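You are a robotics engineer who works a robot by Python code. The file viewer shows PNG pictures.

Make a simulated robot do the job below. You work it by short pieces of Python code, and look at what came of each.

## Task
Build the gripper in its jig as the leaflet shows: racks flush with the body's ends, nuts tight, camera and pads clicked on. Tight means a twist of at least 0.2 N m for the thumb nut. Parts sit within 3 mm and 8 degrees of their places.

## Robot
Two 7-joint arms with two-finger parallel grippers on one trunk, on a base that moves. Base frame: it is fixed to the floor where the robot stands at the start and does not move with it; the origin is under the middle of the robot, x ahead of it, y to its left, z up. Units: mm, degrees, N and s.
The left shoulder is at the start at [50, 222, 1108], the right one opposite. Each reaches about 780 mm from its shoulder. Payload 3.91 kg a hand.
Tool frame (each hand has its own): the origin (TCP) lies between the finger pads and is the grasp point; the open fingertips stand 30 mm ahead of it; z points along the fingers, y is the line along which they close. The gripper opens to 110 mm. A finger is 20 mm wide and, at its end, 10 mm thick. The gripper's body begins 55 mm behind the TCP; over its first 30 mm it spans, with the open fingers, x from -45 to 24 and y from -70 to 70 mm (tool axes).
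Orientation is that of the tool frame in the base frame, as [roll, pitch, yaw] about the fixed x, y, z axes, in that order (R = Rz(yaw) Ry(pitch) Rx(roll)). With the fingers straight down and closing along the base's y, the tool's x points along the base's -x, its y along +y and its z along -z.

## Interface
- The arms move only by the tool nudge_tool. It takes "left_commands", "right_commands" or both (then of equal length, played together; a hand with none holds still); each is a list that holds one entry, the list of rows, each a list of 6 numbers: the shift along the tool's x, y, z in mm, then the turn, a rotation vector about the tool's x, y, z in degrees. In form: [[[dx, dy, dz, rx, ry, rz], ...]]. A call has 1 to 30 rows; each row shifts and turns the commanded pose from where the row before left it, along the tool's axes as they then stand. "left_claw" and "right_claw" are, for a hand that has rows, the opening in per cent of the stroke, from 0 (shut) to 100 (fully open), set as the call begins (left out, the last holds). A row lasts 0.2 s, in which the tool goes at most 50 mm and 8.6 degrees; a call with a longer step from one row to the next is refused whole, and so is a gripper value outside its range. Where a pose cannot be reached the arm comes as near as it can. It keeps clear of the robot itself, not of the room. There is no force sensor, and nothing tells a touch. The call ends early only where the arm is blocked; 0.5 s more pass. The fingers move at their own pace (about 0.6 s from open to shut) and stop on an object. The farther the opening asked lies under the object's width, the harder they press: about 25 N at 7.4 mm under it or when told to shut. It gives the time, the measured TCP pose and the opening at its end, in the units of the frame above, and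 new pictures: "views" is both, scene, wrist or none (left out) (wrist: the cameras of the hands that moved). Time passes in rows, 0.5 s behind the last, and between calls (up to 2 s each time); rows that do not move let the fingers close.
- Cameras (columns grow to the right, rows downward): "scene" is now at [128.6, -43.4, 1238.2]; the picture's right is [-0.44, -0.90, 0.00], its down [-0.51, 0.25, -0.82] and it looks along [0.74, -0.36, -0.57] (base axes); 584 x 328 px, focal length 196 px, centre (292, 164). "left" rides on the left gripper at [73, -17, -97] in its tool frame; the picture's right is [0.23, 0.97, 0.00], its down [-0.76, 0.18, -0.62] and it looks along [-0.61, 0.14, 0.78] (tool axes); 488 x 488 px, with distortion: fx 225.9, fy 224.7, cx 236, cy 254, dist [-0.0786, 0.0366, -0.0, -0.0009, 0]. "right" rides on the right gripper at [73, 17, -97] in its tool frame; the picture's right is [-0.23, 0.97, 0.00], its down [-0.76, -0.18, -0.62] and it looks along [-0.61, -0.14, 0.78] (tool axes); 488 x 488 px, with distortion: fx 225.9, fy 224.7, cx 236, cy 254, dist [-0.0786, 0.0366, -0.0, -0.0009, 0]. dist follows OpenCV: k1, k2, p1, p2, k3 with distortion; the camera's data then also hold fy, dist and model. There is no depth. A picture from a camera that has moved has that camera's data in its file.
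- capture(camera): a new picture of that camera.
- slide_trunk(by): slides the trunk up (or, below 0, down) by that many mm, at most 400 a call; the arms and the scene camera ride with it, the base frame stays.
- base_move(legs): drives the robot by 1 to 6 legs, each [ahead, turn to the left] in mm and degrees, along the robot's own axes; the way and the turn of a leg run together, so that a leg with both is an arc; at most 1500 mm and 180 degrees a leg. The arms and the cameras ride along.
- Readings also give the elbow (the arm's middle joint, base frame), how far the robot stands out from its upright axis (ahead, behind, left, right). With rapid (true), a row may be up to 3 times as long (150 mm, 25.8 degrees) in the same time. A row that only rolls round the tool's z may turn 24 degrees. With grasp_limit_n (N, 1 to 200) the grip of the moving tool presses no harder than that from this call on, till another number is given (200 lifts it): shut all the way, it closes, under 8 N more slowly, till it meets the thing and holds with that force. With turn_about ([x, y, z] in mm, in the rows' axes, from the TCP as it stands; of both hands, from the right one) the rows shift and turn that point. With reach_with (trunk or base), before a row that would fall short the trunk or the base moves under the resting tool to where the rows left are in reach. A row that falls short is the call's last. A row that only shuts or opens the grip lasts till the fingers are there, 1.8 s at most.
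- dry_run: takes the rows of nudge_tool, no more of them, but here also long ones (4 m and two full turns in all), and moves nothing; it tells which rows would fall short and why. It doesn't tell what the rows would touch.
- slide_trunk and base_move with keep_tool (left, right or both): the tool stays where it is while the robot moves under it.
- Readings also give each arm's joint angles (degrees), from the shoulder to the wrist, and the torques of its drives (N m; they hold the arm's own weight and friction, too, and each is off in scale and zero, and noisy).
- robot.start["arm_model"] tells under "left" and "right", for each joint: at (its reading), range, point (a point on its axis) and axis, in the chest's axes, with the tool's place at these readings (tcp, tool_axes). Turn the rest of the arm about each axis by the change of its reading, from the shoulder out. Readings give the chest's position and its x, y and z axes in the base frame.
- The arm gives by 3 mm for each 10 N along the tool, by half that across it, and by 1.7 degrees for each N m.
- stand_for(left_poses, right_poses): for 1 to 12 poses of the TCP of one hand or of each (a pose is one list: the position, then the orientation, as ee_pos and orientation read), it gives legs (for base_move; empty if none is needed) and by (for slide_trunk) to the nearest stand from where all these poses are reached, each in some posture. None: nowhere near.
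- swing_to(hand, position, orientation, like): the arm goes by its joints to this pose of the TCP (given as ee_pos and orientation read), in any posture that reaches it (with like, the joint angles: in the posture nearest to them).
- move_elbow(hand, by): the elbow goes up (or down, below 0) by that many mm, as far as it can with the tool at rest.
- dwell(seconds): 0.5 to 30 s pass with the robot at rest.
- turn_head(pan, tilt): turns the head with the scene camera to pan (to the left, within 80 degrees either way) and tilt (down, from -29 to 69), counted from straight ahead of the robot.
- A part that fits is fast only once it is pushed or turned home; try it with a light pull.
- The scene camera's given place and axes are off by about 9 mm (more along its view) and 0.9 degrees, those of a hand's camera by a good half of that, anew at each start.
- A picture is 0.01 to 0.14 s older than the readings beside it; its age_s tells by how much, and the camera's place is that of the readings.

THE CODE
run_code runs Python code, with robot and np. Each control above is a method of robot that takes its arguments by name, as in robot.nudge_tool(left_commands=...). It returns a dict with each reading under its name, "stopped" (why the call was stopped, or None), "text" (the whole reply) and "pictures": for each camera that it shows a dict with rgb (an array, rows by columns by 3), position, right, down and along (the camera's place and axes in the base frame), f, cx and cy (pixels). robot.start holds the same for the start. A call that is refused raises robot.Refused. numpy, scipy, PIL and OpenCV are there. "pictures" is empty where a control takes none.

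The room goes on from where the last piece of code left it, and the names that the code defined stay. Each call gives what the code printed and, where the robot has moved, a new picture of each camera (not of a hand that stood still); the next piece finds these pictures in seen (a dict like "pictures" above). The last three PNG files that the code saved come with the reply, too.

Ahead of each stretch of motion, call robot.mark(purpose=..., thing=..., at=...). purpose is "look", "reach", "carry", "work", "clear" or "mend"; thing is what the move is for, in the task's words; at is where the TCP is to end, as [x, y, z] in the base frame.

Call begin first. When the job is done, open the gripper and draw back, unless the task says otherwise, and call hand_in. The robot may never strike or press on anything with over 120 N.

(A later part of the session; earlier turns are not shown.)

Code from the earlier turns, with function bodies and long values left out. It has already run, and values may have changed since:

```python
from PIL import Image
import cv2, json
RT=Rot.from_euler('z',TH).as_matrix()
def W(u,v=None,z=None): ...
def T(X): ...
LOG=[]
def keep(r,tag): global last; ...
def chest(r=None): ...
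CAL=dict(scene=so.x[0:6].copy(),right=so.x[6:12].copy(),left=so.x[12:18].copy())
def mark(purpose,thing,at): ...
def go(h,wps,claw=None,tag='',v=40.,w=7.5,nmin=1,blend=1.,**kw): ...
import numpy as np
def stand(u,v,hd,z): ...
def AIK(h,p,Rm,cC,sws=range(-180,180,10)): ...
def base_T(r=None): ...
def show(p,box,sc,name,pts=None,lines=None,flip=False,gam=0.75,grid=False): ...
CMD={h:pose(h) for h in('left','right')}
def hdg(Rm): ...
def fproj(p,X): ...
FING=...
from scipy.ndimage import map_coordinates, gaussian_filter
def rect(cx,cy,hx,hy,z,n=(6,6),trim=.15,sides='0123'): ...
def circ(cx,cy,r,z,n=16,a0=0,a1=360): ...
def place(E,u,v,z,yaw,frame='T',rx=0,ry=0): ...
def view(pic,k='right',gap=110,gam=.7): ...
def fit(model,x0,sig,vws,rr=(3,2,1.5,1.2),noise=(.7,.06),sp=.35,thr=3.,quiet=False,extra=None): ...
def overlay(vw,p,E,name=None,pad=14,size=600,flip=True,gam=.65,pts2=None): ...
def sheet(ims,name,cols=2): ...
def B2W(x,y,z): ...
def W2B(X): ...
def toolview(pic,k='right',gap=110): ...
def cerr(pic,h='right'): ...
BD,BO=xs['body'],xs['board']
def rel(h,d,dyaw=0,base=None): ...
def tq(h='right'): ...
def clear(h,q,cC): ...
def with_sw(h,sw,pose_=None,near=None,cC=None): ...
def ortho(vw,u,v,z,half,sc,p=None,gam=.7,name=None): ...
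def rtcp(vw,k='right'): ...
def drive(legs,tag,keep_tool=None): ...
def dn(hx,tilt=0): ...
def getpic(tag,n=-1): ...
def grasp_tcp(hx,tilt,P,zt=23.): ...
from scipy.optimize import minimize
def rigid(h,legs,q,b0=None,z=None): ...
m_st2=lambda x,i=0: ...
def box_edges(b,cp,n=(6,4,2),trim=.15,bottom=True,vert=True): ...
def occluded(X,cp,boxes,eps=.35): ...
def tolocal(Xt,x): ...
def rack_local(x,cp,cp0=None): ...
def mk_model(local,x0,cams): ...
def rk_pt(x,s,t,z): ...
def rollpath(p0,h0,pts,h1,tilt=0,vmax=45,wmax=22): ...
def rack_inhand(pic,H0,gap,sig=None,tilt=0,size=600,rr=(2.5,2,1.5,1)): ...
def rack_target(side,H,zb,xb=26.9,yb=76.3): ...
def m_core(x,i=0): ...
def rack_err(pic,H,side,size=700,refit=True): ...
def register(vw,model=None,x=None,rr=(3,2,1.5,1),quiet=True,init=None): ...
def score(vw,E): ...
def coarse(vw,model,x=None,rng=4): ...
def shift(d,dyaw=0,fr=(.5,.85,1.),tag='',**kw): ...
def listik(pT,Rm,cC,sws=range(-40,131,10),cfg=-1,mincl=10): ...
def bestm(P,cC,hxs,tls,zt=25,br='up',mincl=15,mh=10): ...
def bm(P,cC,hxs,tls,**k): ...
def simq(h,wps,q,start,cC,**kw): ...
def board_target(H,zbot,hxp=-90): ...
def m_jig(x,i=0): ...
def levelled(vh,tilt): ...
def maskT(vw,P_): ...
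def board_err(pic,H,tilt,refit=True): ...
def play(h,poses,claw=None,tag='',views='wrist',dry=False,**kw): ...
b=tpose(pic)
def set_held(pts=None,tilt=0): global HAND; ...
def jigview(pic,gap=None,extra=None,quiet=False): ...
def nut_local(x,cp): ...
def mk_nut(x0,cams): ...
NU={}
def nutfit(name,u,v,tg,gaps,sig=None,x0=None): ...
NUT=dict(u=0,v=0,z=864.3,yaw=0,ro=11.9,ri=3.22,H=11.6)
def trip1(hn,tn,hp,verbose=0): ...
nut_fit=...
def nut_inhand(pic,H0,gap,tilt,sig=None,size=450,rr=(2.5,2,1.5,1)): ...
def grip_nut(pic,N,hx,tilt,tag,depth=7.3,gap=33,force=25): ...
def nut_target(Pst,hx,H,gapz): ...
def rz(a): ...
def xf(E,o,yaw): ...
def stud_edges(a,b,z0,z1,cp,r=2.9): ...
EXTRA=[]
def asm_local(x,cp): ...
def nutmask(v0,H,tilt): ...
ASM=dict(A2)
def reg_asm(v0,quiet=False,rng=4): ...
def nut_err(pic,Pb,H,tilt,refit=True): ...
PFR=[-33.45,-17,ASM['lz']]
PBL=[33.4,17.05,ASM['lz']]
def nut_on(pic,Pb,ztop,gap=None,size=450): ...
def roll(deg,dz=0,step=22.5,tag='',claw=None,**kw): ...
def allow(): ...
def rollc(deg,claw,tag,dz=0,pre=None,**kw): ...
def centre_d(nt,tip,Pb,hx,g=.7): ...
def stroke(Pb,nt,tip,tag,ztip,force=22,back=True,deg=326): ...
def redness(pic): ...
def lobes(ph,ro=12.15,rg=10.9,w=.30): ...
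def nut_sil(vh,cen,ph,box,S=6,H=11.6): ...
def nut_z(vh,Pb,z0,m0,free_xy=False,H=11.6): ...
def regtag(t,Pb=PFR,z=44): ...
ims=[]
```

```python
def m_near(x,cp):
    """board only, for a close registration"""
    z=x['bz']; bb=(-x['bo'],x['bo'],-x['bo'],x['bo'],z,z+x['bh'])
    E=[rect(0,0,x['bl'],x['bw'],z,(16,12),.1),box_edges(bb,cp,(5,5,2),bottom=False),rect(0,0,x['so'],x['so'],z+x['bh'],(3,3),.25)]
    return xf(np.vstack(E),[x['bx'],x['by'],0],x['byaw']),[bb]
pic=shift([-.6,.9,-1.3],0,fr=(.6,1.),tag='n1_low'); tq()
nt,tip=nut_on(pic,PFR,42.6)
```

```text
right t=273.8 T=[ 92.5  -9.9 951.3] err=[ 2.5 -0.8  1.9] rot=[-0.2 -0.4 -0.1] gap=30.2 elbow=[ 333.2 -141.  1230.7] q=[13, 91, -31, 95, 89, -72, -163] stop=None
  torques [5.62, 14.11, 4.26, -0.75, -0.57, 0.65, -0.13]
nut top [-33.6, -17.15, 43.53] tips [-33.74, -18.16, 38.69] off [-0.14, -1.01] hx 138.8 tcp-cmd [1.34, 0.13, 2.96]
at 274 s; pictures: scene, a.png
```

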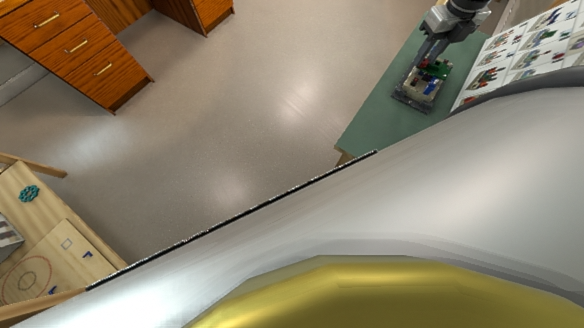

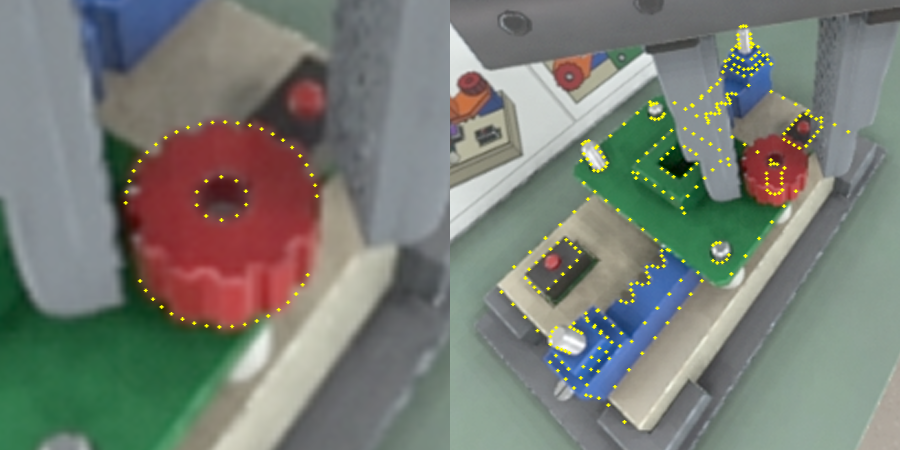

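```python
pic=shift([0,0,4.4],0,fr=(.6,1.),tag='n1_off'); tq()
nt,tip=nut_on(pic,PFR,42.6)
print(FING,CAL['right'])
tv=toolview(getpic('w1'),gap=110); tv2=toolview(getpic('sp3_hover'),gap=12)
def fo(tv,gap,zt):
    L_=[]
    for s_ in(-1,1):
        L_+=[np.array([[10,s_*gap/2,-10],[10,s_*gap/2,zt],[10,s_*(gap/2+10),zt],[10,s_*(gap/2+10),5]]),np.array([[10,s_*gap/2,zt],[-10,s_*gap/2,zt],[-10,s_*gap/2,0]])]
    return [np.vstack([np.linspace(a,b,5) for a,b in zip(l,l[1:])]) for l in L_]
a=show(tv['p'],(110,180,370,270),5,None,lines=fo(tv,110,30)+[(l,(255,0,255)) for l in fo(tv,110,33)],flip=True)
b=show(tv2['p'],(175,195,305,260),10,None,lines=fo(tv2,11.7,30)+[(l,(255,0,255)) for l in fo(tv2,11.7,33)],flip=True)
Image.fromarray(np.vstack([a,b])).save('b.png')
```

```text
right t=274.6 T=[ 91.1  -6.9 953.1] err=[ 1.1  2.2 -0.7] rot=[-0.1 -0.  -0. ] gap=30.4 elbow=[ 330.7 -139.8 1232.4] q=[13, 91, -31, 95, 90, -72, -163] stop=None
  torques [5.25, 17.95, 4.41, 0.3, 0.12, 0.01, 0.0]
nut top [-33.5, -17.02, 43.77] tips [-34.52, -15.3, 39.99] off [-1.02, 1.71] hx 138.8 tcp-cmd [0.78, 2.89, -0.13]
{'left': [(1, -55, 147.5, 185.6), (-1, -55, 147.6, 214.8), (1, 55, 322, 224.6), (-1, 55, 309.1, 246.9)], 'right': [(1, -55, 160.5, 235.1), (-1, -55, 171.5, 255.4), (1, 55, 321.8, 200.3), (-1, 55, 322, 224.3), (1, -24.9, 200.5, 226.75), (1, 24.9, 275.5, 211.0)]} [-1.2 -3.3 -9.1  0.3 -0.7  0.3]
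Traceback (most recent call last):
  File "code211", line 11, in <module>
    a=show(tv['p'],(110,180,370,270),5,None,lines=fo(tv,110,30)+[(l,(255,0,255)) for l in fo(tv,110,33)],flip=True)
  File "code28", line 5, in show
    x0,y0,x1,y1=[int(round(a)) for a in box]; im=p['rgb']; x0=max(x0,0);y0=max(y0,0);x1=min(x1,im.shape[1]);y1=min(y1,im.shape[0])
                                                 ~^^^^^^^
KeyError: 'rgb'
at 275 s; pictures: scene, a.png
```

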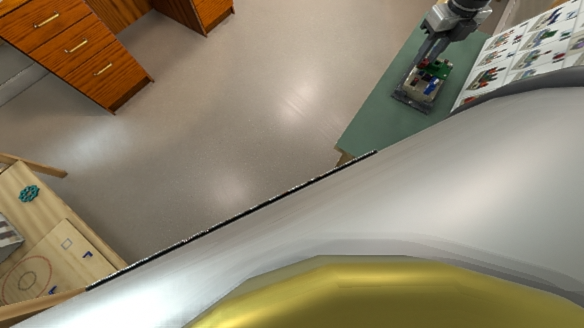

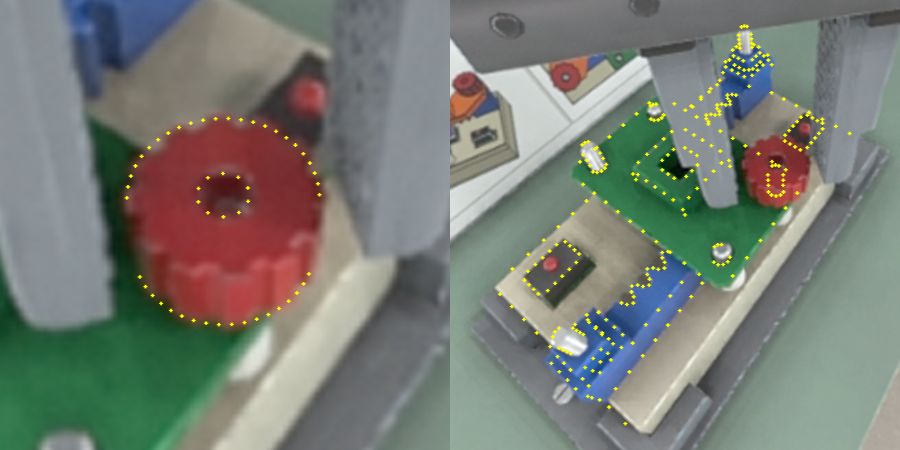

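```python
pa=dict(tv['p'],rgb=getpic('w1')['rgb']); pb=dict(tv2['p'],rgb=getpic('sp3_hover')['rgb'])
a=show(pa,(110,180,370,270),5,None,lines=fo(tv,110,30)+[(l,(255,0,255)) for l in fo(tv,110,33)],flip=True)
b=show(pb,(175,195,305,260),10,None,lines=fo(tv2,11.7,30)+[(l,(255,0,255)) for l in fo(tv2,11.7,33)],flip=True)
Image.fromarray(np.vstack([a,b])).save('b.png')
```

```text
at 275 s; pictures: b.png
```

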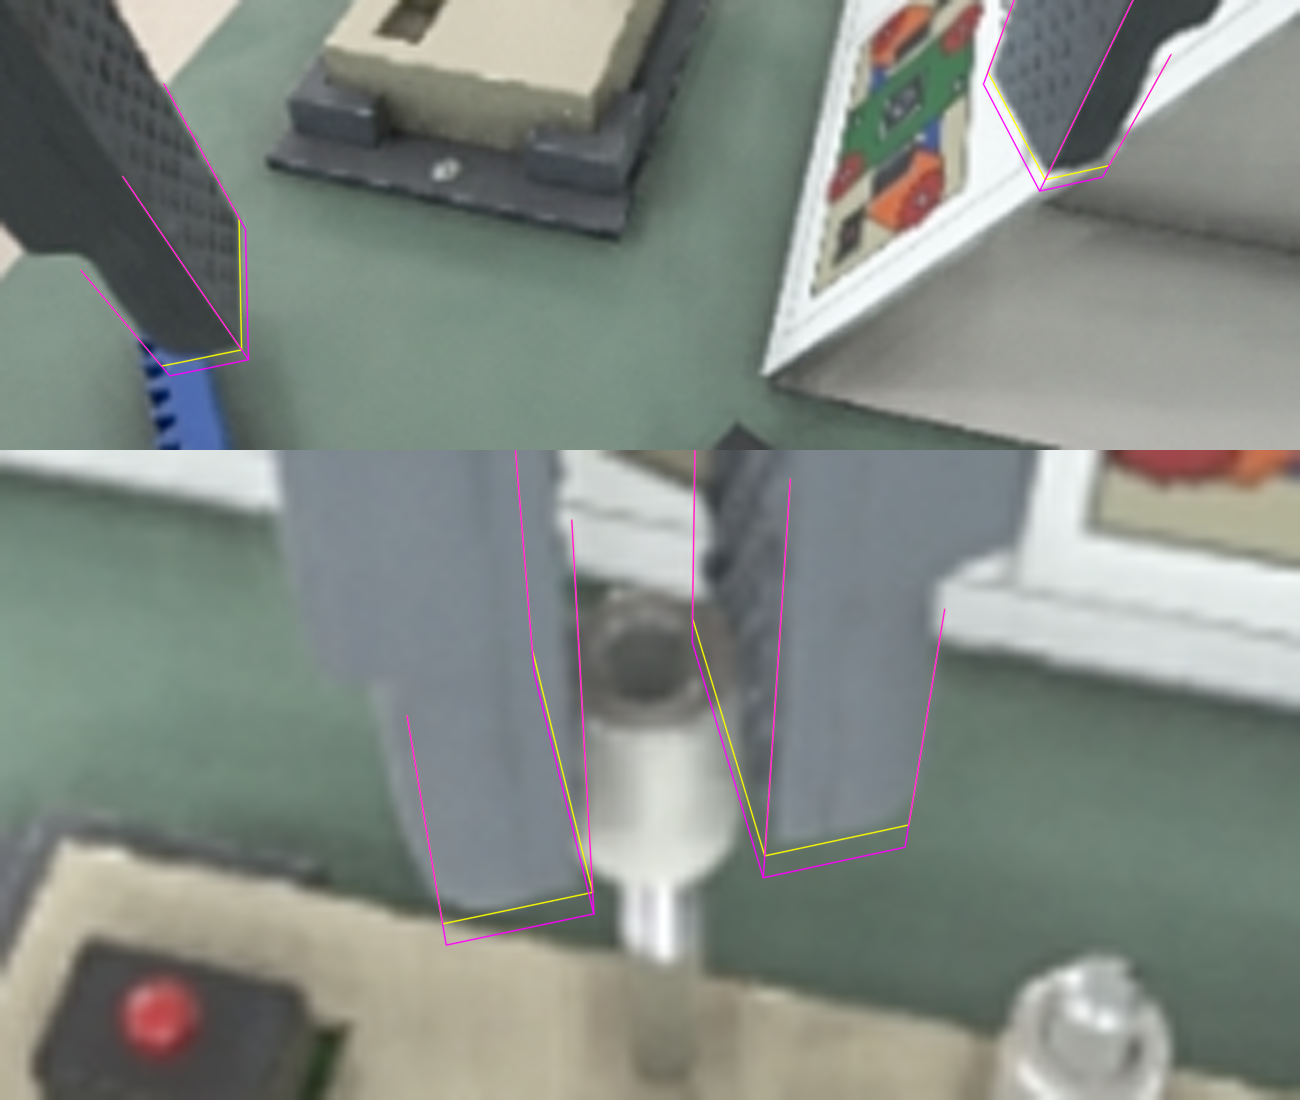

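```python
TIPL=np.array([-1.4,-.3,32.8])
def reg_board(vh):
    """second, close registration on the board alone"""
    m=mk_model(m_near,ASM,[T(vh['p']['position'])]); E0=m(ASM); o=W(ASM['u'],ASM['v'],ASM['z']); El=np.c_[(E0[:,:3]-o)@RT,E0[:,3:]@RT]
    mm=lambda x,i=0:place(El,x['u'],x['v'],x['z'],x['yaw']-ASM['yaw'])
    b=fit(mm,BD,dict(u=.7,v=.7,z=.3,yaw=.3),[vh],rr=(1.5,1),noise=None,quiet=True); return np.array([b[k]-BD[k] for k in('u','v','z','yaw')])
def nut_on(pic,Pb,ztop,gap=None,size=450):
    gap=gap or last['right_finger_gap']; v0=view(pic,gap=gap); m0=v0['m'].copy()
    maskT(v0,[T(B2W(Pb[0]+13*np.cos(a),Pb[1]+13*np.sin(a),ztop+c)) for a in np.arange(12)*np.pi/6 for c in(2,-13)])
    vh=reg_asm(v0,quiet=True); z,ph,dxy,c_=nut_z(vh,Pb,ztop,m0)
    tp,Rt=rtcp(vh); tip=W2B(tp+Rt@TIPL); nt=np.array([Pb[0],Pb[1],z]); o=T(B2W(*nt))
    print('nut top',round(z,2),'phase',round(ph,1),'tips',tip.round(2).tolist(),'off',(tip-nt)[:2].round(2).tolist(),'hx',round(hdg(Rt),1),'tcp-cmd',(T(tp)-T(CMD['right'][0])).round(1).tolist(),'reg',vh['d'].round(1).tolist())
    E=place(np.c_[lobes(ph),np.zeros((60,4))],*o,0)
    nut_on.vh=dict(vh,m=m0); nut_on.ph=ph; sheet([overlay(vh,vh['p'],E,None,pad=22,size=size),overlay(vh,vh['p'],reg_asm.E,None,size=size)],'a.png'); return nt,tip
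def stroke(Pb,nt,tip,tag,ztip=None,force=25,back=True,deg=326):
    d=np.array(Pb[:2])-tip[:2]; d=d*.6 if np.linalg.norm(d)>1.0 else d*0; dz=0 if ztip is None else ztip-tip[2]; dz=dz if abs(dz)>.5 else 0
    pre=[rel('right',[d[0],d[1],dz])]*3 if dz or d.any() else None
    pic=rollc(deg,0,tag,pre=pre,grasp_limit_n=force); tq(); print('  end of stroke:',end=' '); n1_,t1_=nut_on(pic,Pb,nt[2]-1); Image.open('a.png').copy().save('b.png')
    if not back: return n1_,t1_
    pic=rollc(-deg,30/1.1,tag+'b'); return nut_on(pic,Pb,nt[2]-.9)
nt,tip=nut_on(pic,PFR,42.8)
nt,tip=stroke(PFR,nt,tip,'n1_t6')
```

```text
nut top 43.86 phase 10.4 tips [-33.67, -16.45, 37.23] off [-0.22, 0.55] hx 138.8 tcp-cmd [0.8, 2.9, -0.1] reg [0.0, 1.0, -0.5, -0.7]
right t=278.2 T=[ 91.4  -8.5 952.8] err=[ 1.4  0.7 -1. ] rot=[-0.3 -0.1  0.4] gap=24.0 elbow=[ 330.7 -139.8 1232.4] q=[13, 91, -31, 95, 90, -72, 162] stop=None
  torques [6.49, 17.7, 5.1, -0.67, -0.29, 0.17, 0.28]
  end of stroke: nut top 43.05 phase 19.6 tips [-33.06, -17.26, 35.76] off [0.39, -0.26] hx 173.7 tcp-cmd [0.8, 1.6, -1.6] reg [0.7, -0.1, -1.0, -1.1]
right t=282.1 T=[ 90.5  -9.1 952.5] err=[ 0.5  0.1 -1.3] rot=[-0.1 -0.1  0.2] gap=29.9 elbow=[ 331.8 -140.7 1228.4] q=[13, 91, -30, 95, 89, -73, -163] stop=None
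nut top 42.53 phase 20.3 tips [-34.23, -17.09, 35.75] off [-0.78, -0.09] hx 139.1 tcp-cmd [0.0, 2.3, -1.6] reg [1.2, 0.0, 0.3, -0.6]
at 282 s; pictures: scene, b.png, a.png
```

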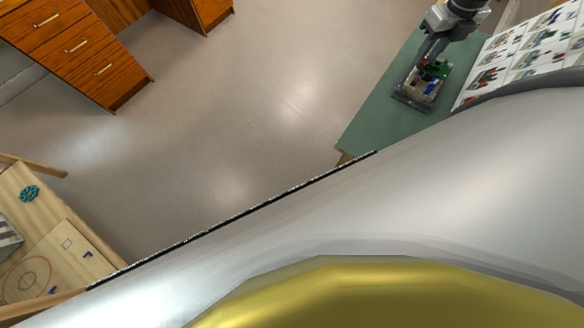

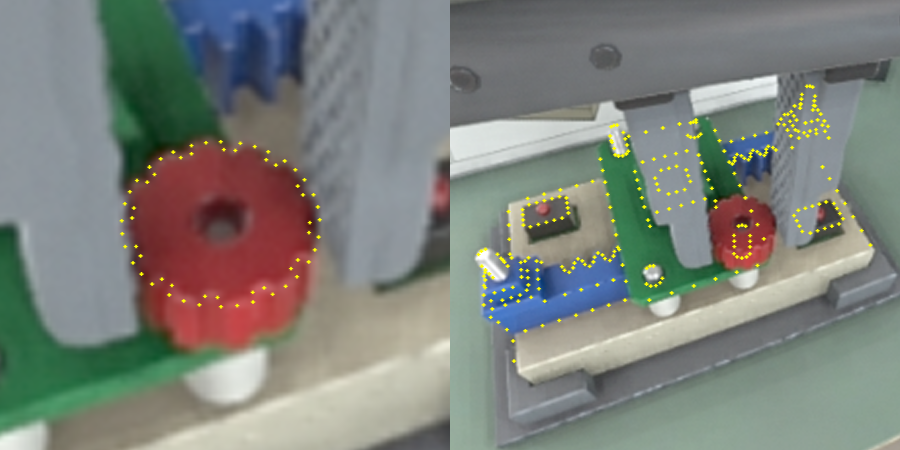

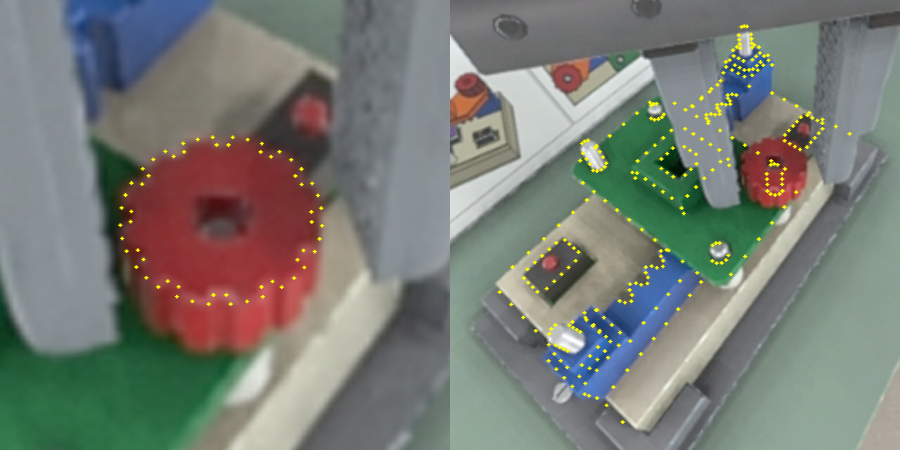

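```python
def t7(n=1): return round(last['right_joint torques'][6],2),last['right_joint angles'][6]
print('free',t7())
r=play('right',[rel('right',[.4,0,1.3])]*3,claw=0,tag='n1_g7',grasp_limit_n=28); print('gripped',t7()); nt,tip=nut_on(r['pictures']['right'],PFR,42.4)
r=roll(22,tag='n1_t7'); print('22deg',t7()); tq(); nt,tip=nut_on(r['pictures']['right'],PFR,42.4)
```

```text
free (-0.07, -163.1)
right t=282.9 T=[ 91.6  -7.7 951.6] err=[ 1.2  1.4 -3.5] rot=[-0.2 -0.1 -0.1] gap=24.0 elbow=[ 333.6 -140.1 1229.3] q=[13, 91, -31, 95, 90, -72, -163] stop=None
gripped (-0.01, -163.3)
nut top 42.78 phase 20.0 tips [-33.99, -16.93, 36.55] off [-0.54, 0.07] hx 138.8 tcp-cmd [0.0, 2.6, -2.1] reg [0.9, 0.6, -0.0, -0.7]
right t=283.6 T=[ 91.8  -7.5 951.6] err=[ 1.4  1.6 -3.5] rot=[-0.2  0.1  0.3] gap=23.2 elbow=[ 330.5 -140.9 1231.9] q=[13, 91, -31, 95, 90, -72, -142] stop=None
22deg (0.33, -141.7)
  torques [5.61, 18.25, 4.77, -0.1, -0.04, 0.01, 0.33]
nut top 42.21 phase 20.1 tips [-33.47, -16.79, 36.29] off [-0.02, 0.21] hx 117.2 tcp-cmd [1.1, 2.9, -2.3] reg [-0.6, -0.8, -0.2, -0.6]
at 284 s; pictures: scene, right, a.png
```

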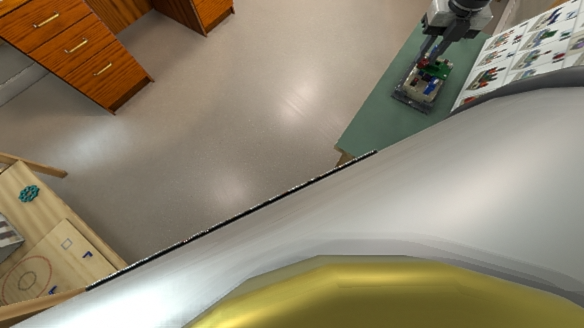

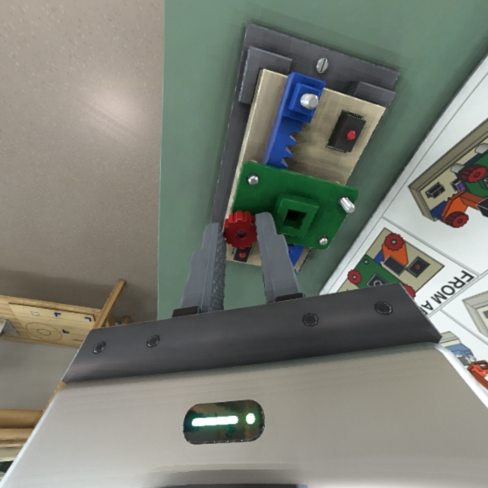

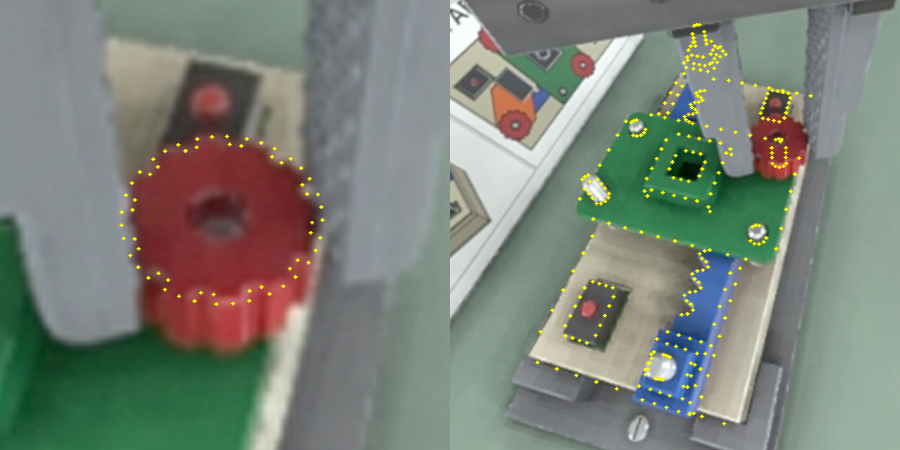

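```python
r=play('right',[CMD['right'],rel('right',[0,0,0],-7),rel('right',[0,0,0],-14)],claw=0,tag='n1_t8',grasp_limit_n=40); print(t7()); tq(); nt,tip=nut_on(r['pictures']['right'],PFR,42.4)
```

```text
right t=284.9 T=[ 91.4  -7.  953.3] err=[ 1.   2.1 -1.8] rot=[-0.   0.1  0.3] gap=23.2 elbow=[ 330.5 -140.9 1231.9] q=[13, 91, -31, 95, 90, -72, -127] stop=None
(0.14, -127.4)
  torques [6.82, 16.97, 5.29, 0.56, 0.25, 0.0, 0.14]
nut top 42.03 phase 19.8 tips [-33.55, -16.66, 36.58] off [-0.1, 0.34] hx 103.0 tcp-cmd [1.3, 3.0, -2.0] reg [-0.1, -1.0, -0.9, -0.6]
at 285 s; pictures: scene, right, a.png
```

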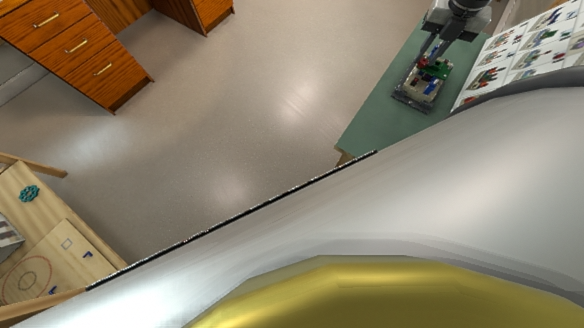

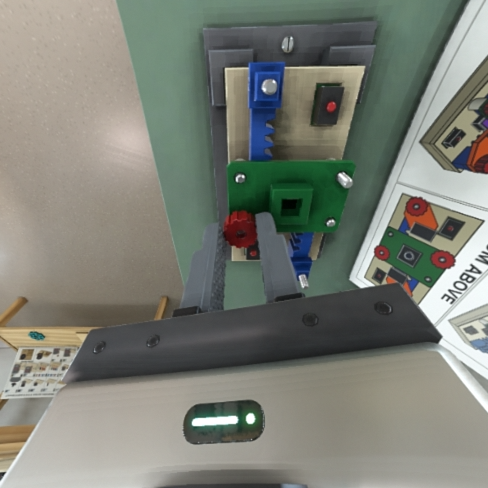

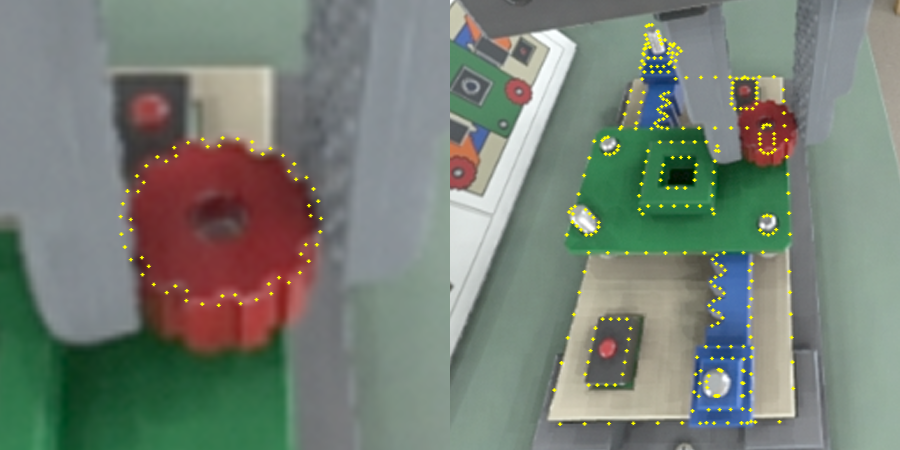

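```python
mark('clear','thumb nut',rel('right',[0,0,60])[0])
r=play('right',[CMD['right'],rel('right',[0,0,12])],claw=33/1.1,tag='n1_done',grasp_limit_n=25); pic=r['pictures']['right']
N2=NU['n2']; bx,by,bh=base_T(); q0=np.array(last['right_joint angles'])
def trip2(hd,hn,tn,sw,z=1231,verbose=0):
    cC=stand(bx,by,hd,z); gn=grasp_tcp(hn,tn,[N2['u'],N2['v'],860.5],29)
    S_=(W(310,0,1190),dn(hn,tn)); o=[x for x in AIK('right',*S_,cC,[sw]) if x[1][5]<0 and x[1][1]>90]
    if not o: return
    q=o[0][1]
    wp=[(W(425,45,1190),dn(hn,tn)),(W(gn[0]+8,gn[1]-8,1120),dn(hn,tn)),(W(gn[0]+6,gn[1]-2,990),dn(hn,tn)),(W(*gn),dn(hn,tn))]
    qa,sa=simq('right',wp,q,S_,cC); print(hd,hn,tn,sw,z,list(sa.values()),qa.round().astype(int).tolist())
for hd in (150,140,132):
    for hn,tn in ((30,-8),(30,-14),(-100,6),(-100,12),(-80,8)):
        for sw in (55,70): trip2(hd,hn,tn,sw)
```

```text
right t=286.3 T=[ 92.2  -8.7 967.2] err=[1.8 0.5 0.1] rot=[-0.1 -0.  -0.2] gap=33.1 elbow=[ 336.2 -141.3 1238.2] q=[13, 92, -30, 96, 91, -73, -127] stop=None
150 30 -8 55 1231 [2, 15, np.float64(0.0), 10, 50, 91, 10, 24] [66, 97, -133, 41, 144, -50, -133]
150 30 -8 70 1231 [4, 15, np.float64(0.0), 7, 52, 91, 12, 33] [82, 99, -140, 41, 134, -52, -130]
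150 30 -14 55 1231 [-4, 10, np.float64(0.0), 9, 44, 95, 7, 31] [61, 100, -122, 51, 126, -44, -119]
150 30 -14 70 1231 [-2, 10, np.float64(0.0), 16, 46, 95, 8, 38] [74, 102, -128, 51, 118, -46, -117]
150 -100 6 55 1231 [14, 33, np.float64(0.0), 0, 52, 92, 13, 28] [84, 99, -147, 38, 149, -52, -10]
150 -100 6 70 1231 [16, 33, np.float64(0.0), 0, 54, 92, 13, 41] [96, 102, -147, 38, 134, -54, -6]
150 -100 12 55 1231 [27, 33, np.float64(0.0), 6, 44, 97, 9, 43] [83, 108, -133, 50, 129, -44, -1]
150 -100 12 70 1231 [28, 33, np.float64(0.0), 11, 47, 97, 8, 51] [92, 110, -133, 50, 119, -47, 2]
150 -80 8 55 1231 [22, 33, np.float64(0.0), 1, 52, 93, 12, 36] [90, 103, -146, 39, 143, -52, -31]
150 -80 8 70 1231 [22, 33, np.float64(0.0), 3, 54, 93, 11, 48] [99, 106, -144, 39, 130, -54, -27]
140 30 -8 55 1231 [16, 15, np.float64(0.0), 17, 56, 89, 5, 49] [22, 88, -65, 43, 116, -56, -121]
140 30 -8 70 1231 [16, 15, np.float64(0.0), 24, 56, 89, 5, 48] [32, 88, -76, 43, 117, -56, -121]
140 30 -14 55 1231 [7, 10, np.float64(0.0), 17, 51, 93, 4, 47] [22, 91, -68, 52, 107, -51, -110]
140 30 -14 70 1231 [7, 10, np.float64(0.0), 24, 51, 93, 4, 47] [33, 91, -78, 52, 107, -51, -110]
140 -100 6 55 1231 [28, 33, np.float64(0.0), 16, 54, 90, 5, 43] [28, 89, -77, 41, 131, -54, 0]
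140 -100 6 70 1231 [28, 33, np.float64(0.0), 24, 54, 90, 5, 42] [38, 89, -87, 41, 131, -54, 0]
140 -100 12 55 1231 [36, 33, np.float64(0.0), 14, 42, 96, 4, 39] [37, 95, -90, 52, 130, -42, 5]
140 -100 12 70 1231 [36, 33, np.float64(0.0), 22, 42, 96, 4, 41] [48, 95, -99, 52, 128, -42, 5]
140 -80 8 55 1231 [35, 33, np.float64(0.0), 15, 51, 91, 5, 39] [32, 91, -85, 42, 138, -51, -24]
140 -80 8 70 1231 [35, 33, np.float64(0.0), 23, 51, 91, 5, 39] [43, 91, -96, 42, 138, -51, -24]
132 30 -8 55 1231 [29, 2, np.float64(51.3), 0, 46, 85, 20, 28] [-66, 107, 4, 46, 134, -46, -118]
132 30 -8 70 1231 [29, 2, np.float64(48.4), 0, 46, 85, 23, 27] [-66, 107, 3, 46, 135, -46, -118]
132 30 -14 55 1231 [9, 10, np.float64(34.8), 0, 43, 89, 15, 29] [-66, 108, 5, 51, 123, -43, -108]
132 30 -14 70 1231 [12, 10, np.float64(0.0), 22, 71, 89, 5, 93] [14, 73, -18, 49, 66, -71, -109]
132 -100 6 55 1231 [49, 34, np.float64(47.8), 0, 46, 86, 16, 33] [-66, 103, 8, 44, 138, -46, 5]
132 -100 6 70 1231 [26, 33, np.float64(0.0), 26, 72, 86, 8, 100] [17, 71, -14, 38, 75, -72, 7]
132 -100 12 55 1231 [46, 33, np.float64(0.0), 19, 54, 92, 4, 69] [11, 83, -36, 51, 98, -54, 15]
132 -100 12 70 1231 [46, 33, np.float64(0.0), 29, 53, 92, 4, 66] [21, 84, -50, 51, 102, -53, 14]
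132 -80 8 55 1231 [38, 33, np.float64(0.0), 20, 67, 88, 11, 94] [12, 74, -14, 40, 83, -69, -14]
132 -80 8 70 1231 [40, 33, np.float64(0.0), 29, 65, 88, 5, 82] [18, 77, -31, 40, 94, -65, -13]
at 286 s; pictures: scene, right
```

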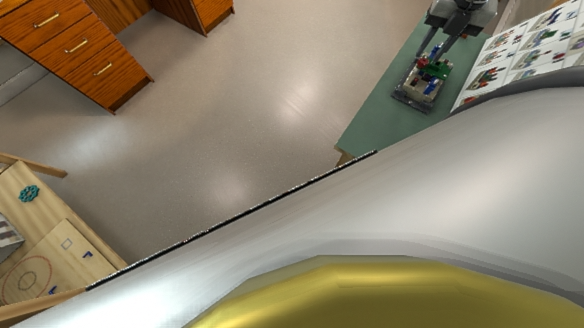

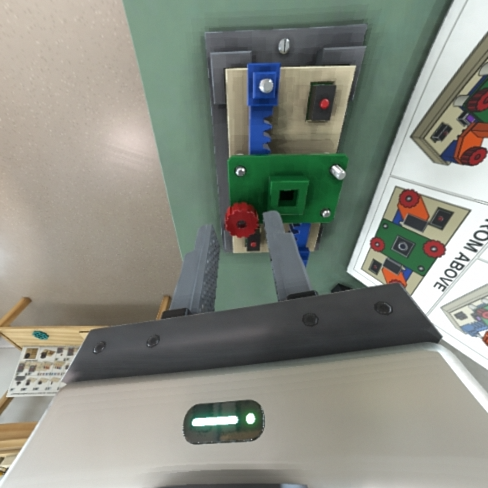

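```python
cC=chest(); q0=np.array(last['right_joint angles'])
def tw(u,v,z,hx,tl): return (W(u,v,z),dn(hx,tl))
def trip2(hn,tn,hp,v0=0):
    gn=grasp_tcp(hn,tn,[N2['u'],N2['v'],860.5],29); ax=dn(hn,tn)[:,2]@RT
    wp=[tw(100,-8,1000,80,0),tw(190,v0,1100,0,tn*.3),tw(300,v0+5,1190,-75,tn*.8),tw(425,40,1192,hn,tn),tw(gn[0]+4,gn[1]-22,1120,hn,tn),tw(*(gn-ax*110),hn,tn),tw(*(gn-ax*32),hn,tn),tw(*gn,hn,tn)]
    qa,sa=simq('right',wp,q0,CMD['right'],cC,w=8)
    gp=grasp_tcp(hp,tn,T(B2W(33.4,17,38.2+12)),29)
    wpb=wp[-2:-6:-1]+[tw(310,v0+10,1192,-60,tn),tw(gp[0]+20,gp[1],1040,hp-15,tn),tw(*gp,hp,tn)]
    qb,sb=simq('right',wpb,qa,wp[-1],cC,w=8)
    print(hn,tn,hp,v0,list(sa.values()),qa.round().astype(int).tolist(),list(sb.values()),qb.round().astype(int).tolist()); return wp,wpb
for hn in (-100,-112):
    for tn in (12,15):
        for v0 in (0,30): trip2(hn,tn,27,v0)
```

```text
-100 12 27 0 [22, 28, np.float64(0.0), 2, 40, 99, 9, 29] [70, 104, -133, 50, 146, -40, -8] [29, 28, np.float64(0.0), 6, 40, 95, 9, 66] [46, 100, -72, 83, 114, -63, -80]
-100 12 27 30 [22, 28, np.float64(0.0), 6, 39, 97, 9, 26] [67, 103, -132, 50, 149, -39, -9] [29, 28, np.float64(0.0), 7, 40, 91, 9, 65] [41, 101, -68, 83, 115, -63, -80]
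-100 15 27 0 [26, 28, np.float64(0.0), 1, 35, 99, 8, 32] [71, 107, -131, 54, 140, -35, -4] [31, 25, np.float64(0.0), 5, 36, 96, 8, 67] [52, 100, -77, 82, 117, -64, -83]
-100 15 27 30 [25, 28, np.float64(0.0), 4, 35, 97, 8, 30] [68, 106, -130, 54, 144, -35, -6] [31, 25, np.float64(0.0), 6, 35, 91, 8, 65] [46, 100, -73, 82, 118, -63, -84]
-112 12 27 0 [16, 8, np.float64(0.0), 2, 38, 99, 9, 24] [60, 102, -127, 51, 148, -38, 6] [22, 8, np.float64(0.0), 6, 39, 95, 8, 67] [48, 100, -73, 83, 113, -64, -80]
-112 12 27 30 [15, 9, np.float64(0.0), 5, 38, 97, 8, 22] [56, 102, -126, 51, 151, -38, 5] [21, 8, np.float64(0.0), 6, 38, 91, 8, 65] [42, 100, -69, 83, 115, -63, -80]
-112 15 27 0 [16, 5, np.float64(0.0), 1, 33, 99, 8, 26] [59, 105, -125, 56, 142, -33, 11] [21, 6, np.float64(0.0), 4, 33, 96, 8, 67] [53, 100, -78, 82, 116, -64, -83]
-112 15 27 30 [15, 5, np.float64(0.0), 4, 32, 97, 7, 24] [56, 104, -124, 56, 145, -32, 9] [21, 6, np.float64(0.0), 5, 33, 91, 7, 65] [48, 100, -74, 82, 118, -63, -84]
at 286 s; pictures: none, as the robot has not moved
```

```python
hn,tn=-100,10
wp0=[tw(95,-8,1000,85,0),tw(150,10,1100,5,3),tw(215,30,1188,-80,8)]
q1,s_=simq('right',wp0,q0,CMD['right'],cC,w=8); print(s_,q1.round())
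ps2,cC2=rigid('right',[[0,-8.5]],q1)
gn=grasp_tcp(hn,tn,[N2['u'],N2['v'],860.5],29); ax=dn(hn,tn)[:,2]@RT
wp=[tw(425,40,1192,hn,tn),tw(gn[0]+4,gn[1]-18,1120,hn,tn),tw(*(gn-ax*110),hn,tn),tw(*(gn-ax*32),hn,tn),tw(*gn,hn,tn)]
qa,sa=simq('right',wp,q1,ps2,cC2); print(sa,qa.round())
gp=grasp_tcp(27,tn,T(B2W(33.4,17,38.2+12)),29)
wpb=wp[-2::-1]+[tw(310,30,1192,-60,tn),tw(gp[0]+20,gp[1],1040,12,tn),tw(*gp,27,tn),tw(158.7,26,953,112,0)]
qb,sb=simq('right',wpb,qa,wp[-1],cC2,w=8); print(sb,qb.round())
```

```text
{'arm': 84, 'hand': 128, 'err': np.float64(0.0), 'jm': 10, 'j6': 67, 'j4': 97, 'dq': 7, 'sw': 45} [ 17. 137. -44.  91. 133. -67.  21.]
 rigid: arm 145 hand 49 end [ 311.   11. 1188.] hx -88 elbow [ 401. -283. 1437.]
{'arm': 31, 'hand': 29, 'err': np.float64(0.0), 'jm': 10, 'j6': 44, 'j4': 90, 'dq': 5, 'sw': 33} [ 32.  94. -90.  49. 139. -44.  -1.]
{'arm': 7, 'hand': 29, 'err': np.float64(0.0), 'jm': 15, 'j6': 44, 'j4': 89, 'dq': 7, 'sw': 95} [  24.   77.  -28.   84.   79.  -85. -150.]
at 286 s; pictures: none, as the robot has not moved
```

```python
mark('reach','thumb nut',W(*gn))
r=go('right',wp0,v=36,w=15,blend=.8,tag='n2_up',views='none',rapid=True)
q1=np.array(last['right_joint angles']); ps2,cC2=rigid('right',[[0,-8.5]],q1)
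print(simq('right',wp,q1,ps2,cC2))
pic=drive([[0,-8.5]],'turn3')
qa,sa=simq('right',wp,np.array(last['right_joint angles']),CMD['right'],chest()); print(sa,qa.round())
```

```text
right t=289.6 T=[ 214.9   32.8 1187.5] err=[-0.1  2.8 -0.5] rot=[-0.3  0.  -0.1] gap=33.1 elbow=[ 357.7 -241.9 1420.3] q=[20, 134, -43, 91, 129, -71, 23] stop=None
 rigid: arm 133 hand 49 end [ 312.   12. 1188.] hx -89 elbow [ 413. -280. 1424.]
(array([ 35.9,  94.3, -93.5,  48.6, 138.5, -43.7,  -0.7]), {'arm': 31, 'hand': 29, 'err': np.float64(0.0), 'jm': 13, 'j6': 44, 'j4': 90, 'dq': 5, 'sw': 34})
None [ 134.3 -627.1  142. ]
right t=290.7 T=[ 311.6   12.7 1186.7] err=[ 0.7  0.2 -0.5] rot=[-0.1 -0.2 -0. ] gap=33.1 elbow=[ 413.1 -276.7 1421.7] q=[20, 134, -43, 91, 129, -71, 23] stop=None
{'arm': 31, 'hand': 29, 'err': np.float64(0.0), 'jm': 13, 'j6': 44, 'j4': 89, 'dq': 5, 'sw': 34} [ 36.  94. -94.  49. 139. -44.  -1.]
at 291 s; pictures: scene, right, left
```

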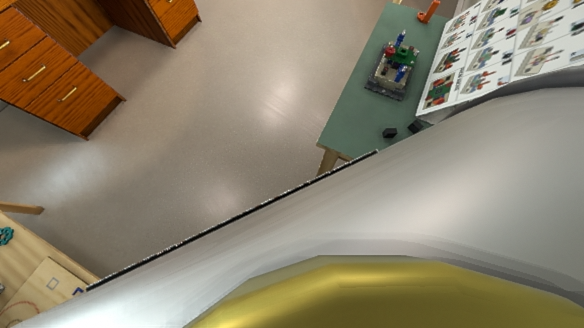

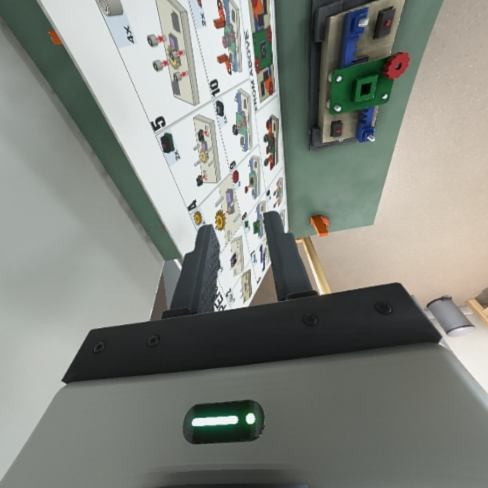

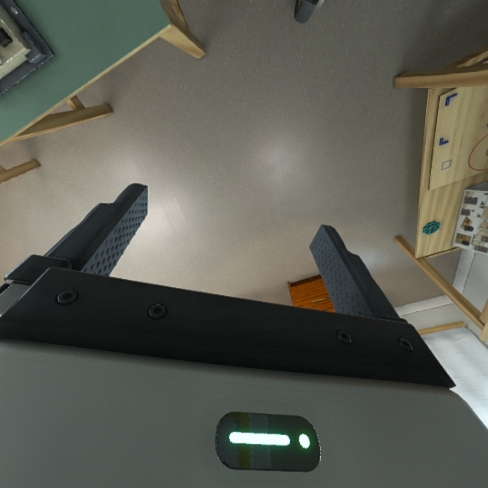

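```python
r=go('right',wp[:-1],v=38,blend=.7,tag='n2_pre'); pic=r['pictures']['right']; cerr(pic)
print(clear('right',np.array(last['right_joint angles']),chest())[:2],simq('right',wp[-1:],np.array(last['right_joint angles']),CMD['right'],chest())[1])
NUT['z']=864.8
N2=nut_fit(pic,dict(NUT,u=N2['u'],v=N2['v']),33)
```

```text
right t=293.6 T=[480.1  74.  920.8] err=[0.4 0.4 0.2] rot=[-0.1  0.   0.3] gap=33.1 elbow=[ 432.8 -199.9 1261.2] q=[36, 100, -90, 56, 133, -46, 3] stop=None
  true-cmd [-1.01, -0.92, 1.71] [-0.14, -0.03, 0.36]
(np.float64(46.85954188272918), np.float64(45.82474468062764)) {'arm': 32, 'hand': 33, 'err': np.float64(0.0), 'jm': 26, 'j6': 44, 'j4': 53, 'dq': 4, 'sw': 35}
u=479.87(0.11) v=82.69(0.24) z=864.59(0.34)
  n/med [(49, 0.27)]
at 294 s; pictures: scene, right, a.png
```

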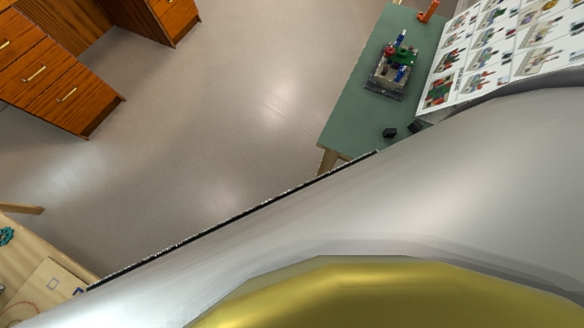

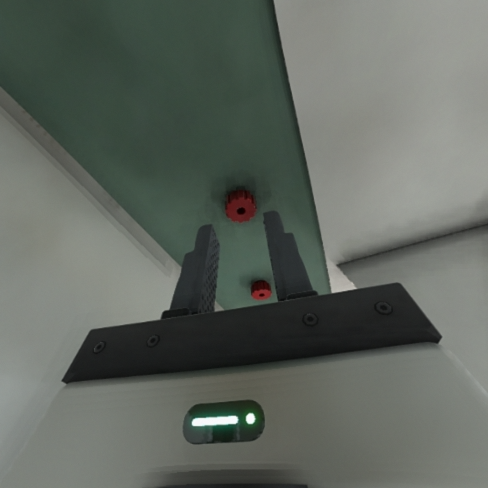

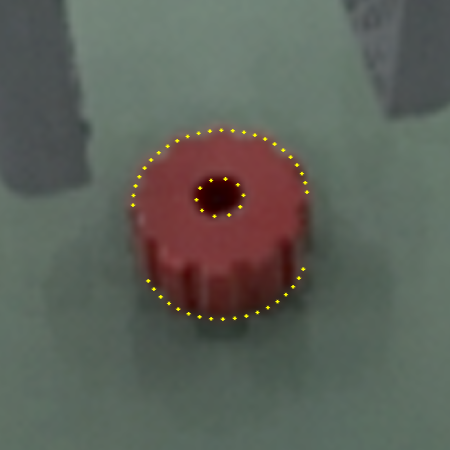

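```python
HN=grip_nut(pic,N2,hn,tn,'n2',depth=6)
NH=15.5
hp=27; SBL=T(B2W(*PBL)); tgt=nut_target(SBL,hp,HN,4.5)-[1.2,2.2,-1]
p0=T(CMD['right'][0])
wpb=[tw(*(p0-ax*110),hn,tn),tw(p0[0]+4,p0[1]-18,1120,hn,tn),tw(425,40,1194,hn+5,tn),tw(310,30,1194,-55,tn),tw(tgt[0]+15,tgt[1],1040,10,tn),tw(*tgt,hp,tn)]
qb,sb=simq('right',wpb,np.array(last['right_joint angles']),CMD['right'],chest(),w=8); print(sb,qb.round())
print(simq('right',[tw(tgt[0],tgt[1],tgt[2]-12,27,tn),tw(158.7,26,955,130,0)],qb,wpb[-1],chest()))
print(listik((158.7,26,955),dn(130,0),chest(),range(10,110,10),mincl=-20))
```

```text
d [  0.4   5.5 -34.2]
right t=294.4 T=[481.9  79.4 887.7] err=[1.8 0.4 1.3] rot=[-0.1  0.   0.2] gap=33.1 elbow=[ 417.3 -185.  1232.1] q=[36, 94, -94, 48, 139, -44, -1] stop=None
  true-cmd [-0.8, 2.07, 0.53] [-0.06, 0.07, 0.43]
u=-4.50(0.30) v=0.57(0.09) z=-23.33(0.33)
  n/med [(48, 0.25)] 
want -4.7 -23.5
right t=295.0 T=[482.1  79.4 888.1] err=[2.  0.4 1.7] rot=[-0.1 -0.1 -0. ] gap=23.5 elbow=[ 417.3 -185.  1232.1] q=[36, 94, -94, 48, 139, -44, -1] stop=None
u=-4.00(0.23) v=0.20(0.10) z=-23.27(0.25)
  n/med [(36, 0.27)] 
{'arm': 21, 'hand': 29, 'err': np.float64(0.0), 'jm': 17, 'j6': 44, 'j4': 90, 'dq': 6, 'sw': 91} [ 21.  82. -27.  81.  93. -80. -71.]
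(array([  27. ,   78. ,  -32. ,   84.1,   79.8,  -84.6, -167.6]), {'arm': 9, 'hand': 35, 'err': np.float64(0.0), 'jm': 4, 'j6': 79, 'j4': 84, 'dq': 5, 'sw': 94})
[(60, 3, 98, [-48, 106, 19, 84, 105, -62, -169]), (70, 5, 74, [117, 80, -139, 84, 97, -69, -167]), (70, 3, 74, [-63, 100, 41, 84, 97, -69, -167]), (80, 5, 48, [77, 83, -91, 84, 90, -75, -167]), (90, 5, 22, [35, 80, -43, 84, 83, -82, -167]), (100, 4, -1, [20, 74, -20, 84, 75, -89, -168])]
at 295 s; pictures: scene, right, a.png, b.png
```

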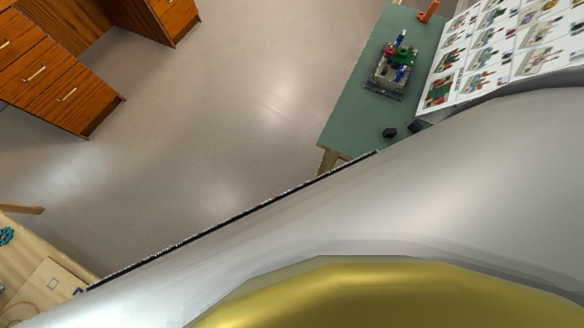

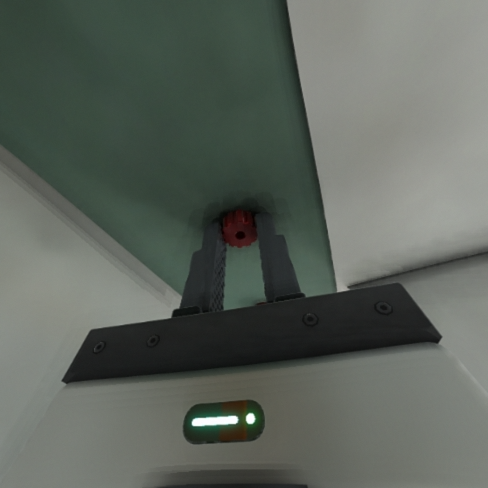

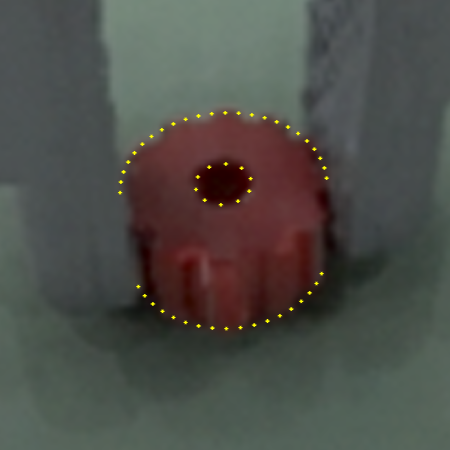

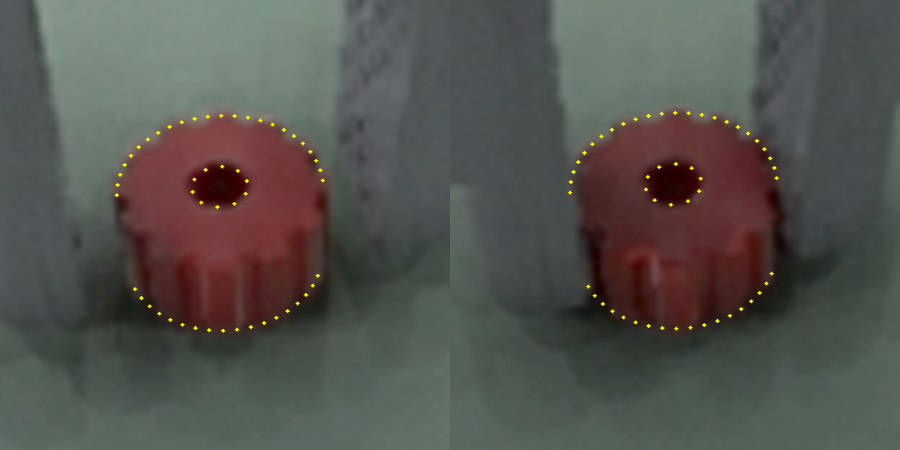

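```python
qn=np.array(last['right_joint angles']); cC=chest()
base_wp=[tw(*(p0-ax*110),hn,tn),tw(p0[0]+4,p0[1]-18,1120,hn,tn)]
var={'a':[tw(425,40,1194,hn,tn),tw(290,20,1194,-90,tn),tw(190,15,1120,-40,tn),tw(tgt[0],tgt[1],1020,20,tn)],
'b':[tw(425,40,1194,hn,tn),tw(290,0,1194,-80,tn),tw(170,-20,1100,-30,tn),tw(tgt[0],tgt[1],1010,27,tn)],
'c':[tw(425,60,1194,hn,tn),tw(290,70,1194,-60,tn),tw(170,50,1100,0,tn),tw(tgt[0],tgt[1],1010,27,tn)],
'd':[tw(425,40,1194,-70,tn),tw(310,30,1194,-20,tn),tw(200,28,1100,27,tn),tw(tgt[0],tgt[1],1010,27,tn)],
'e':[tw(425,40,1194,hn,tn),tw(250,30,1194,-80,tn),tw(130,20,1150,-40,tn),tw(tgt[0]-10,tgt[1],1010,27,tn)],
'f':[tw(425,40,1194,hn,tn),tw(310,30,1194,hn,tn),tw(200,28,1050,hn,tn),tw(tgt[0],tgt[1],1000,0,tn)]}
for k,v_ in var.items():
    w_=base_wp+v_+[tw(*tgt,hp,tn),tw(tgt[0],tgt[1],tgt[2]-12,27,tn),tw(158.7,26,955,120,0)]
    qb,sb=simq('right',w_,qn,CMD['right'],cC,w=8); print(k,list(sb.values()),qb.round())
w_=base_wp+[tw(425,40,1194,hn+5,tn),tw(310,30,1194,-55,tn)]
qm,sb=simq('right',w_,qn,CMD['right'],cC,w=8); print(sb,qm.round(),clear('right',qm,cC)[2])
w2=[tw(235,29,1115,-20,tn)]; qm2,sb=simq('right',w2,qm,w_[-1],cC,w=8); print(sb,qm2.round(),clear('right',qm2,cC)[2])
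for sw in (50,40):
    q_=with_sw('right',sw,w2[-1],qm2); print(sw,q_.round(),clear('right',q_,cC)[2].round(),simq('right',[tw(tgt[0]+15,tgt[1],1040,10,tn),tw(*tgt,hp,tn),tw(tgt[0],tgt[1],tgt[2]-12,27,tn),tw(158.7,26,955,120,0)],q_,w2[-1],cC,w=8))
```

```text
a [36, 29, np.float64(0.0), 13, 44, 96, 17, 60] [ -48.  106.   19.   84.  105.  -62. -159.]
b [-2, 29, np.float64(0.0), 13, 44, 104, 9, 98] [  21.   76.  -23.   84.   77.  -87. -158.]
c [36, 29, np.float64(0.0), 13, 44, 84, 8, 60] [ -48.  106.   19.   84.  105.  -62. -159.]
d [4, 29, np.float64(0.0), 14, 44, 84, 8, 96] [  24.   77.  -27.   84.   78.  -86. -158.]
e [36, 29, np.float64(0.0), 13, 44, 92, 10, 60] [ -48.  106.   19.   84.  106.  -62. -159.]
f [36, 29, np.float64(0.0), 14, 44, 97, 10, 61] [ -49.  105.   20.   84.  105.  -62. -158.]
{'arm': 36, 'hand': 29, 'err': np.float64(0.0), 'jm': 17, 'j6': 44, 'j4': 85, 'dq': 5, 'sw': 65} [ 29. 125. -40.  85. 123. -78. -10.] [ 437.7 -264.3 1381.8]
{'arm': 108, 'hand': 61, 'err': np.float64(0.0), 'jm': 23, 'j6': 75, 'j4': 89, 'dq': 5, 'sw': 71} [ 26. 112. -35.  89. 115. -75. -33.] [ 429.1 -218.8 1329.6]
50 [  8. 124. -35.  89. 133. -62. -42.] [ 394. -226. 1389.] (array([ -47. ,  107. ,   16.7,   84.1,  106.8,  -60.6, -159. ]), {'arm': 94, 'hand': 37, 'err': np.float64(0.0), 'jm': 13, 'j6': 58, 'j4': 89, 'dq': 11, 'sw': 58})
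40 [  2. 130. -37.  89. 144. -58. -48.] [ 371. -228. 1412.] (array([ -44.9,  109.7,   11.5,   84.1,  110.4,  -58. , -160.1]), {'arm': 101, 'hand': 37, 'err': np.float64(0.0), 'jm': 12, 'j6': 54, 'j4': 89, 'dq': 8, 'sw': 54})
at 295 s; pictures: none, as the robot has not moved
```

```python
mark('carry','thumb nut',W(tgt[0],tgt[1],tgt[2]-12))
w_=base_wp+[tw(425,60,1194,hn,tn),tw(290,70,1194,-60,tn),tw(170,50,1100,0,tn)]
r=go('right',w_,v=38,w=8.2,blend=.7,tag='n2_mid',views='none')
w2=[tw(tgt[0],tgt[1],1010,27,tn),tw(*tgt,hp,tn)]
qb,sb=simq('right',w2+[tw(tgt[0],tgt[1],tgt[2]-12,27,tn),tw(158.7,26,955,120,0)],np.array(last['right_joint angles']),CMD['right'],cC,w=8); print(sb,qb.round())
if sb['arm']>50:
    r=go('right',w2,v=34,w=8.2,blend=.6,tag='n2_hover'); pic=r['pictures']['right']; cerr(pic)
    def nut_extra(Pb,zt): return lambda x,cp:(None,[(Pb[0]-12.5,Pb[0]+12.5,Pb[1]-12.5,Pb[1]+12.5,zt-17,zt+.7)])
    EXTRA.append(nut_extra(PFR,42.2))
    HN,e_,h_=nut_err(pic,PBL,HN,tn)
```

```text
right t=299.8 T=[ 169.8   49.3 1097.7] err=[-0.2 -0.7 -2.3] rot=[-0.3  0.1  0.2] gap=23.5 elbow=[ 379.8 -176.8 1313.8] q=[-10, 107, 0, 80, 116, -77, -50] stop=None
{'arm': 89, 'hand': 37, 'err': np.float64(0.0), 'jm': 13, 'j6': 59, 'j4': 84, 'dq': 8, 'sw': 60} [ -48.  106.   19.   84.  106.  -62. -159.]
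right t=301.3 T=[160.6  26.2 965.8] err=[-0.6  0.7 -0.4] rot=[-0.  -0.1 -0.3] gap=23.5 elbow=[ 356.9 -157.4 1277.3] q=[-40, 104, 11, 81, 118, -61, -77] stop=None
  true-cmd [-0.24, 2.68, 0.24] [-0.11, -0.16, -0.19]
u=-3.95(0.24) v=0.16(0.10) z=-22.90(0.28)
  n/med [(40, 0.29)] 
u=122.72(0.10) v=9.07(0.05) z=881.91(0.11) yaw=-0.88(0.05)
  n/med [(161, 0.3)] 
err [-1.08, -0.88] h 7.83 lean [-0.16, 0.11] tcp-cmd [2.08, 3.2, 1.97]
at 301 s; pictures: scene, right, a.png
```

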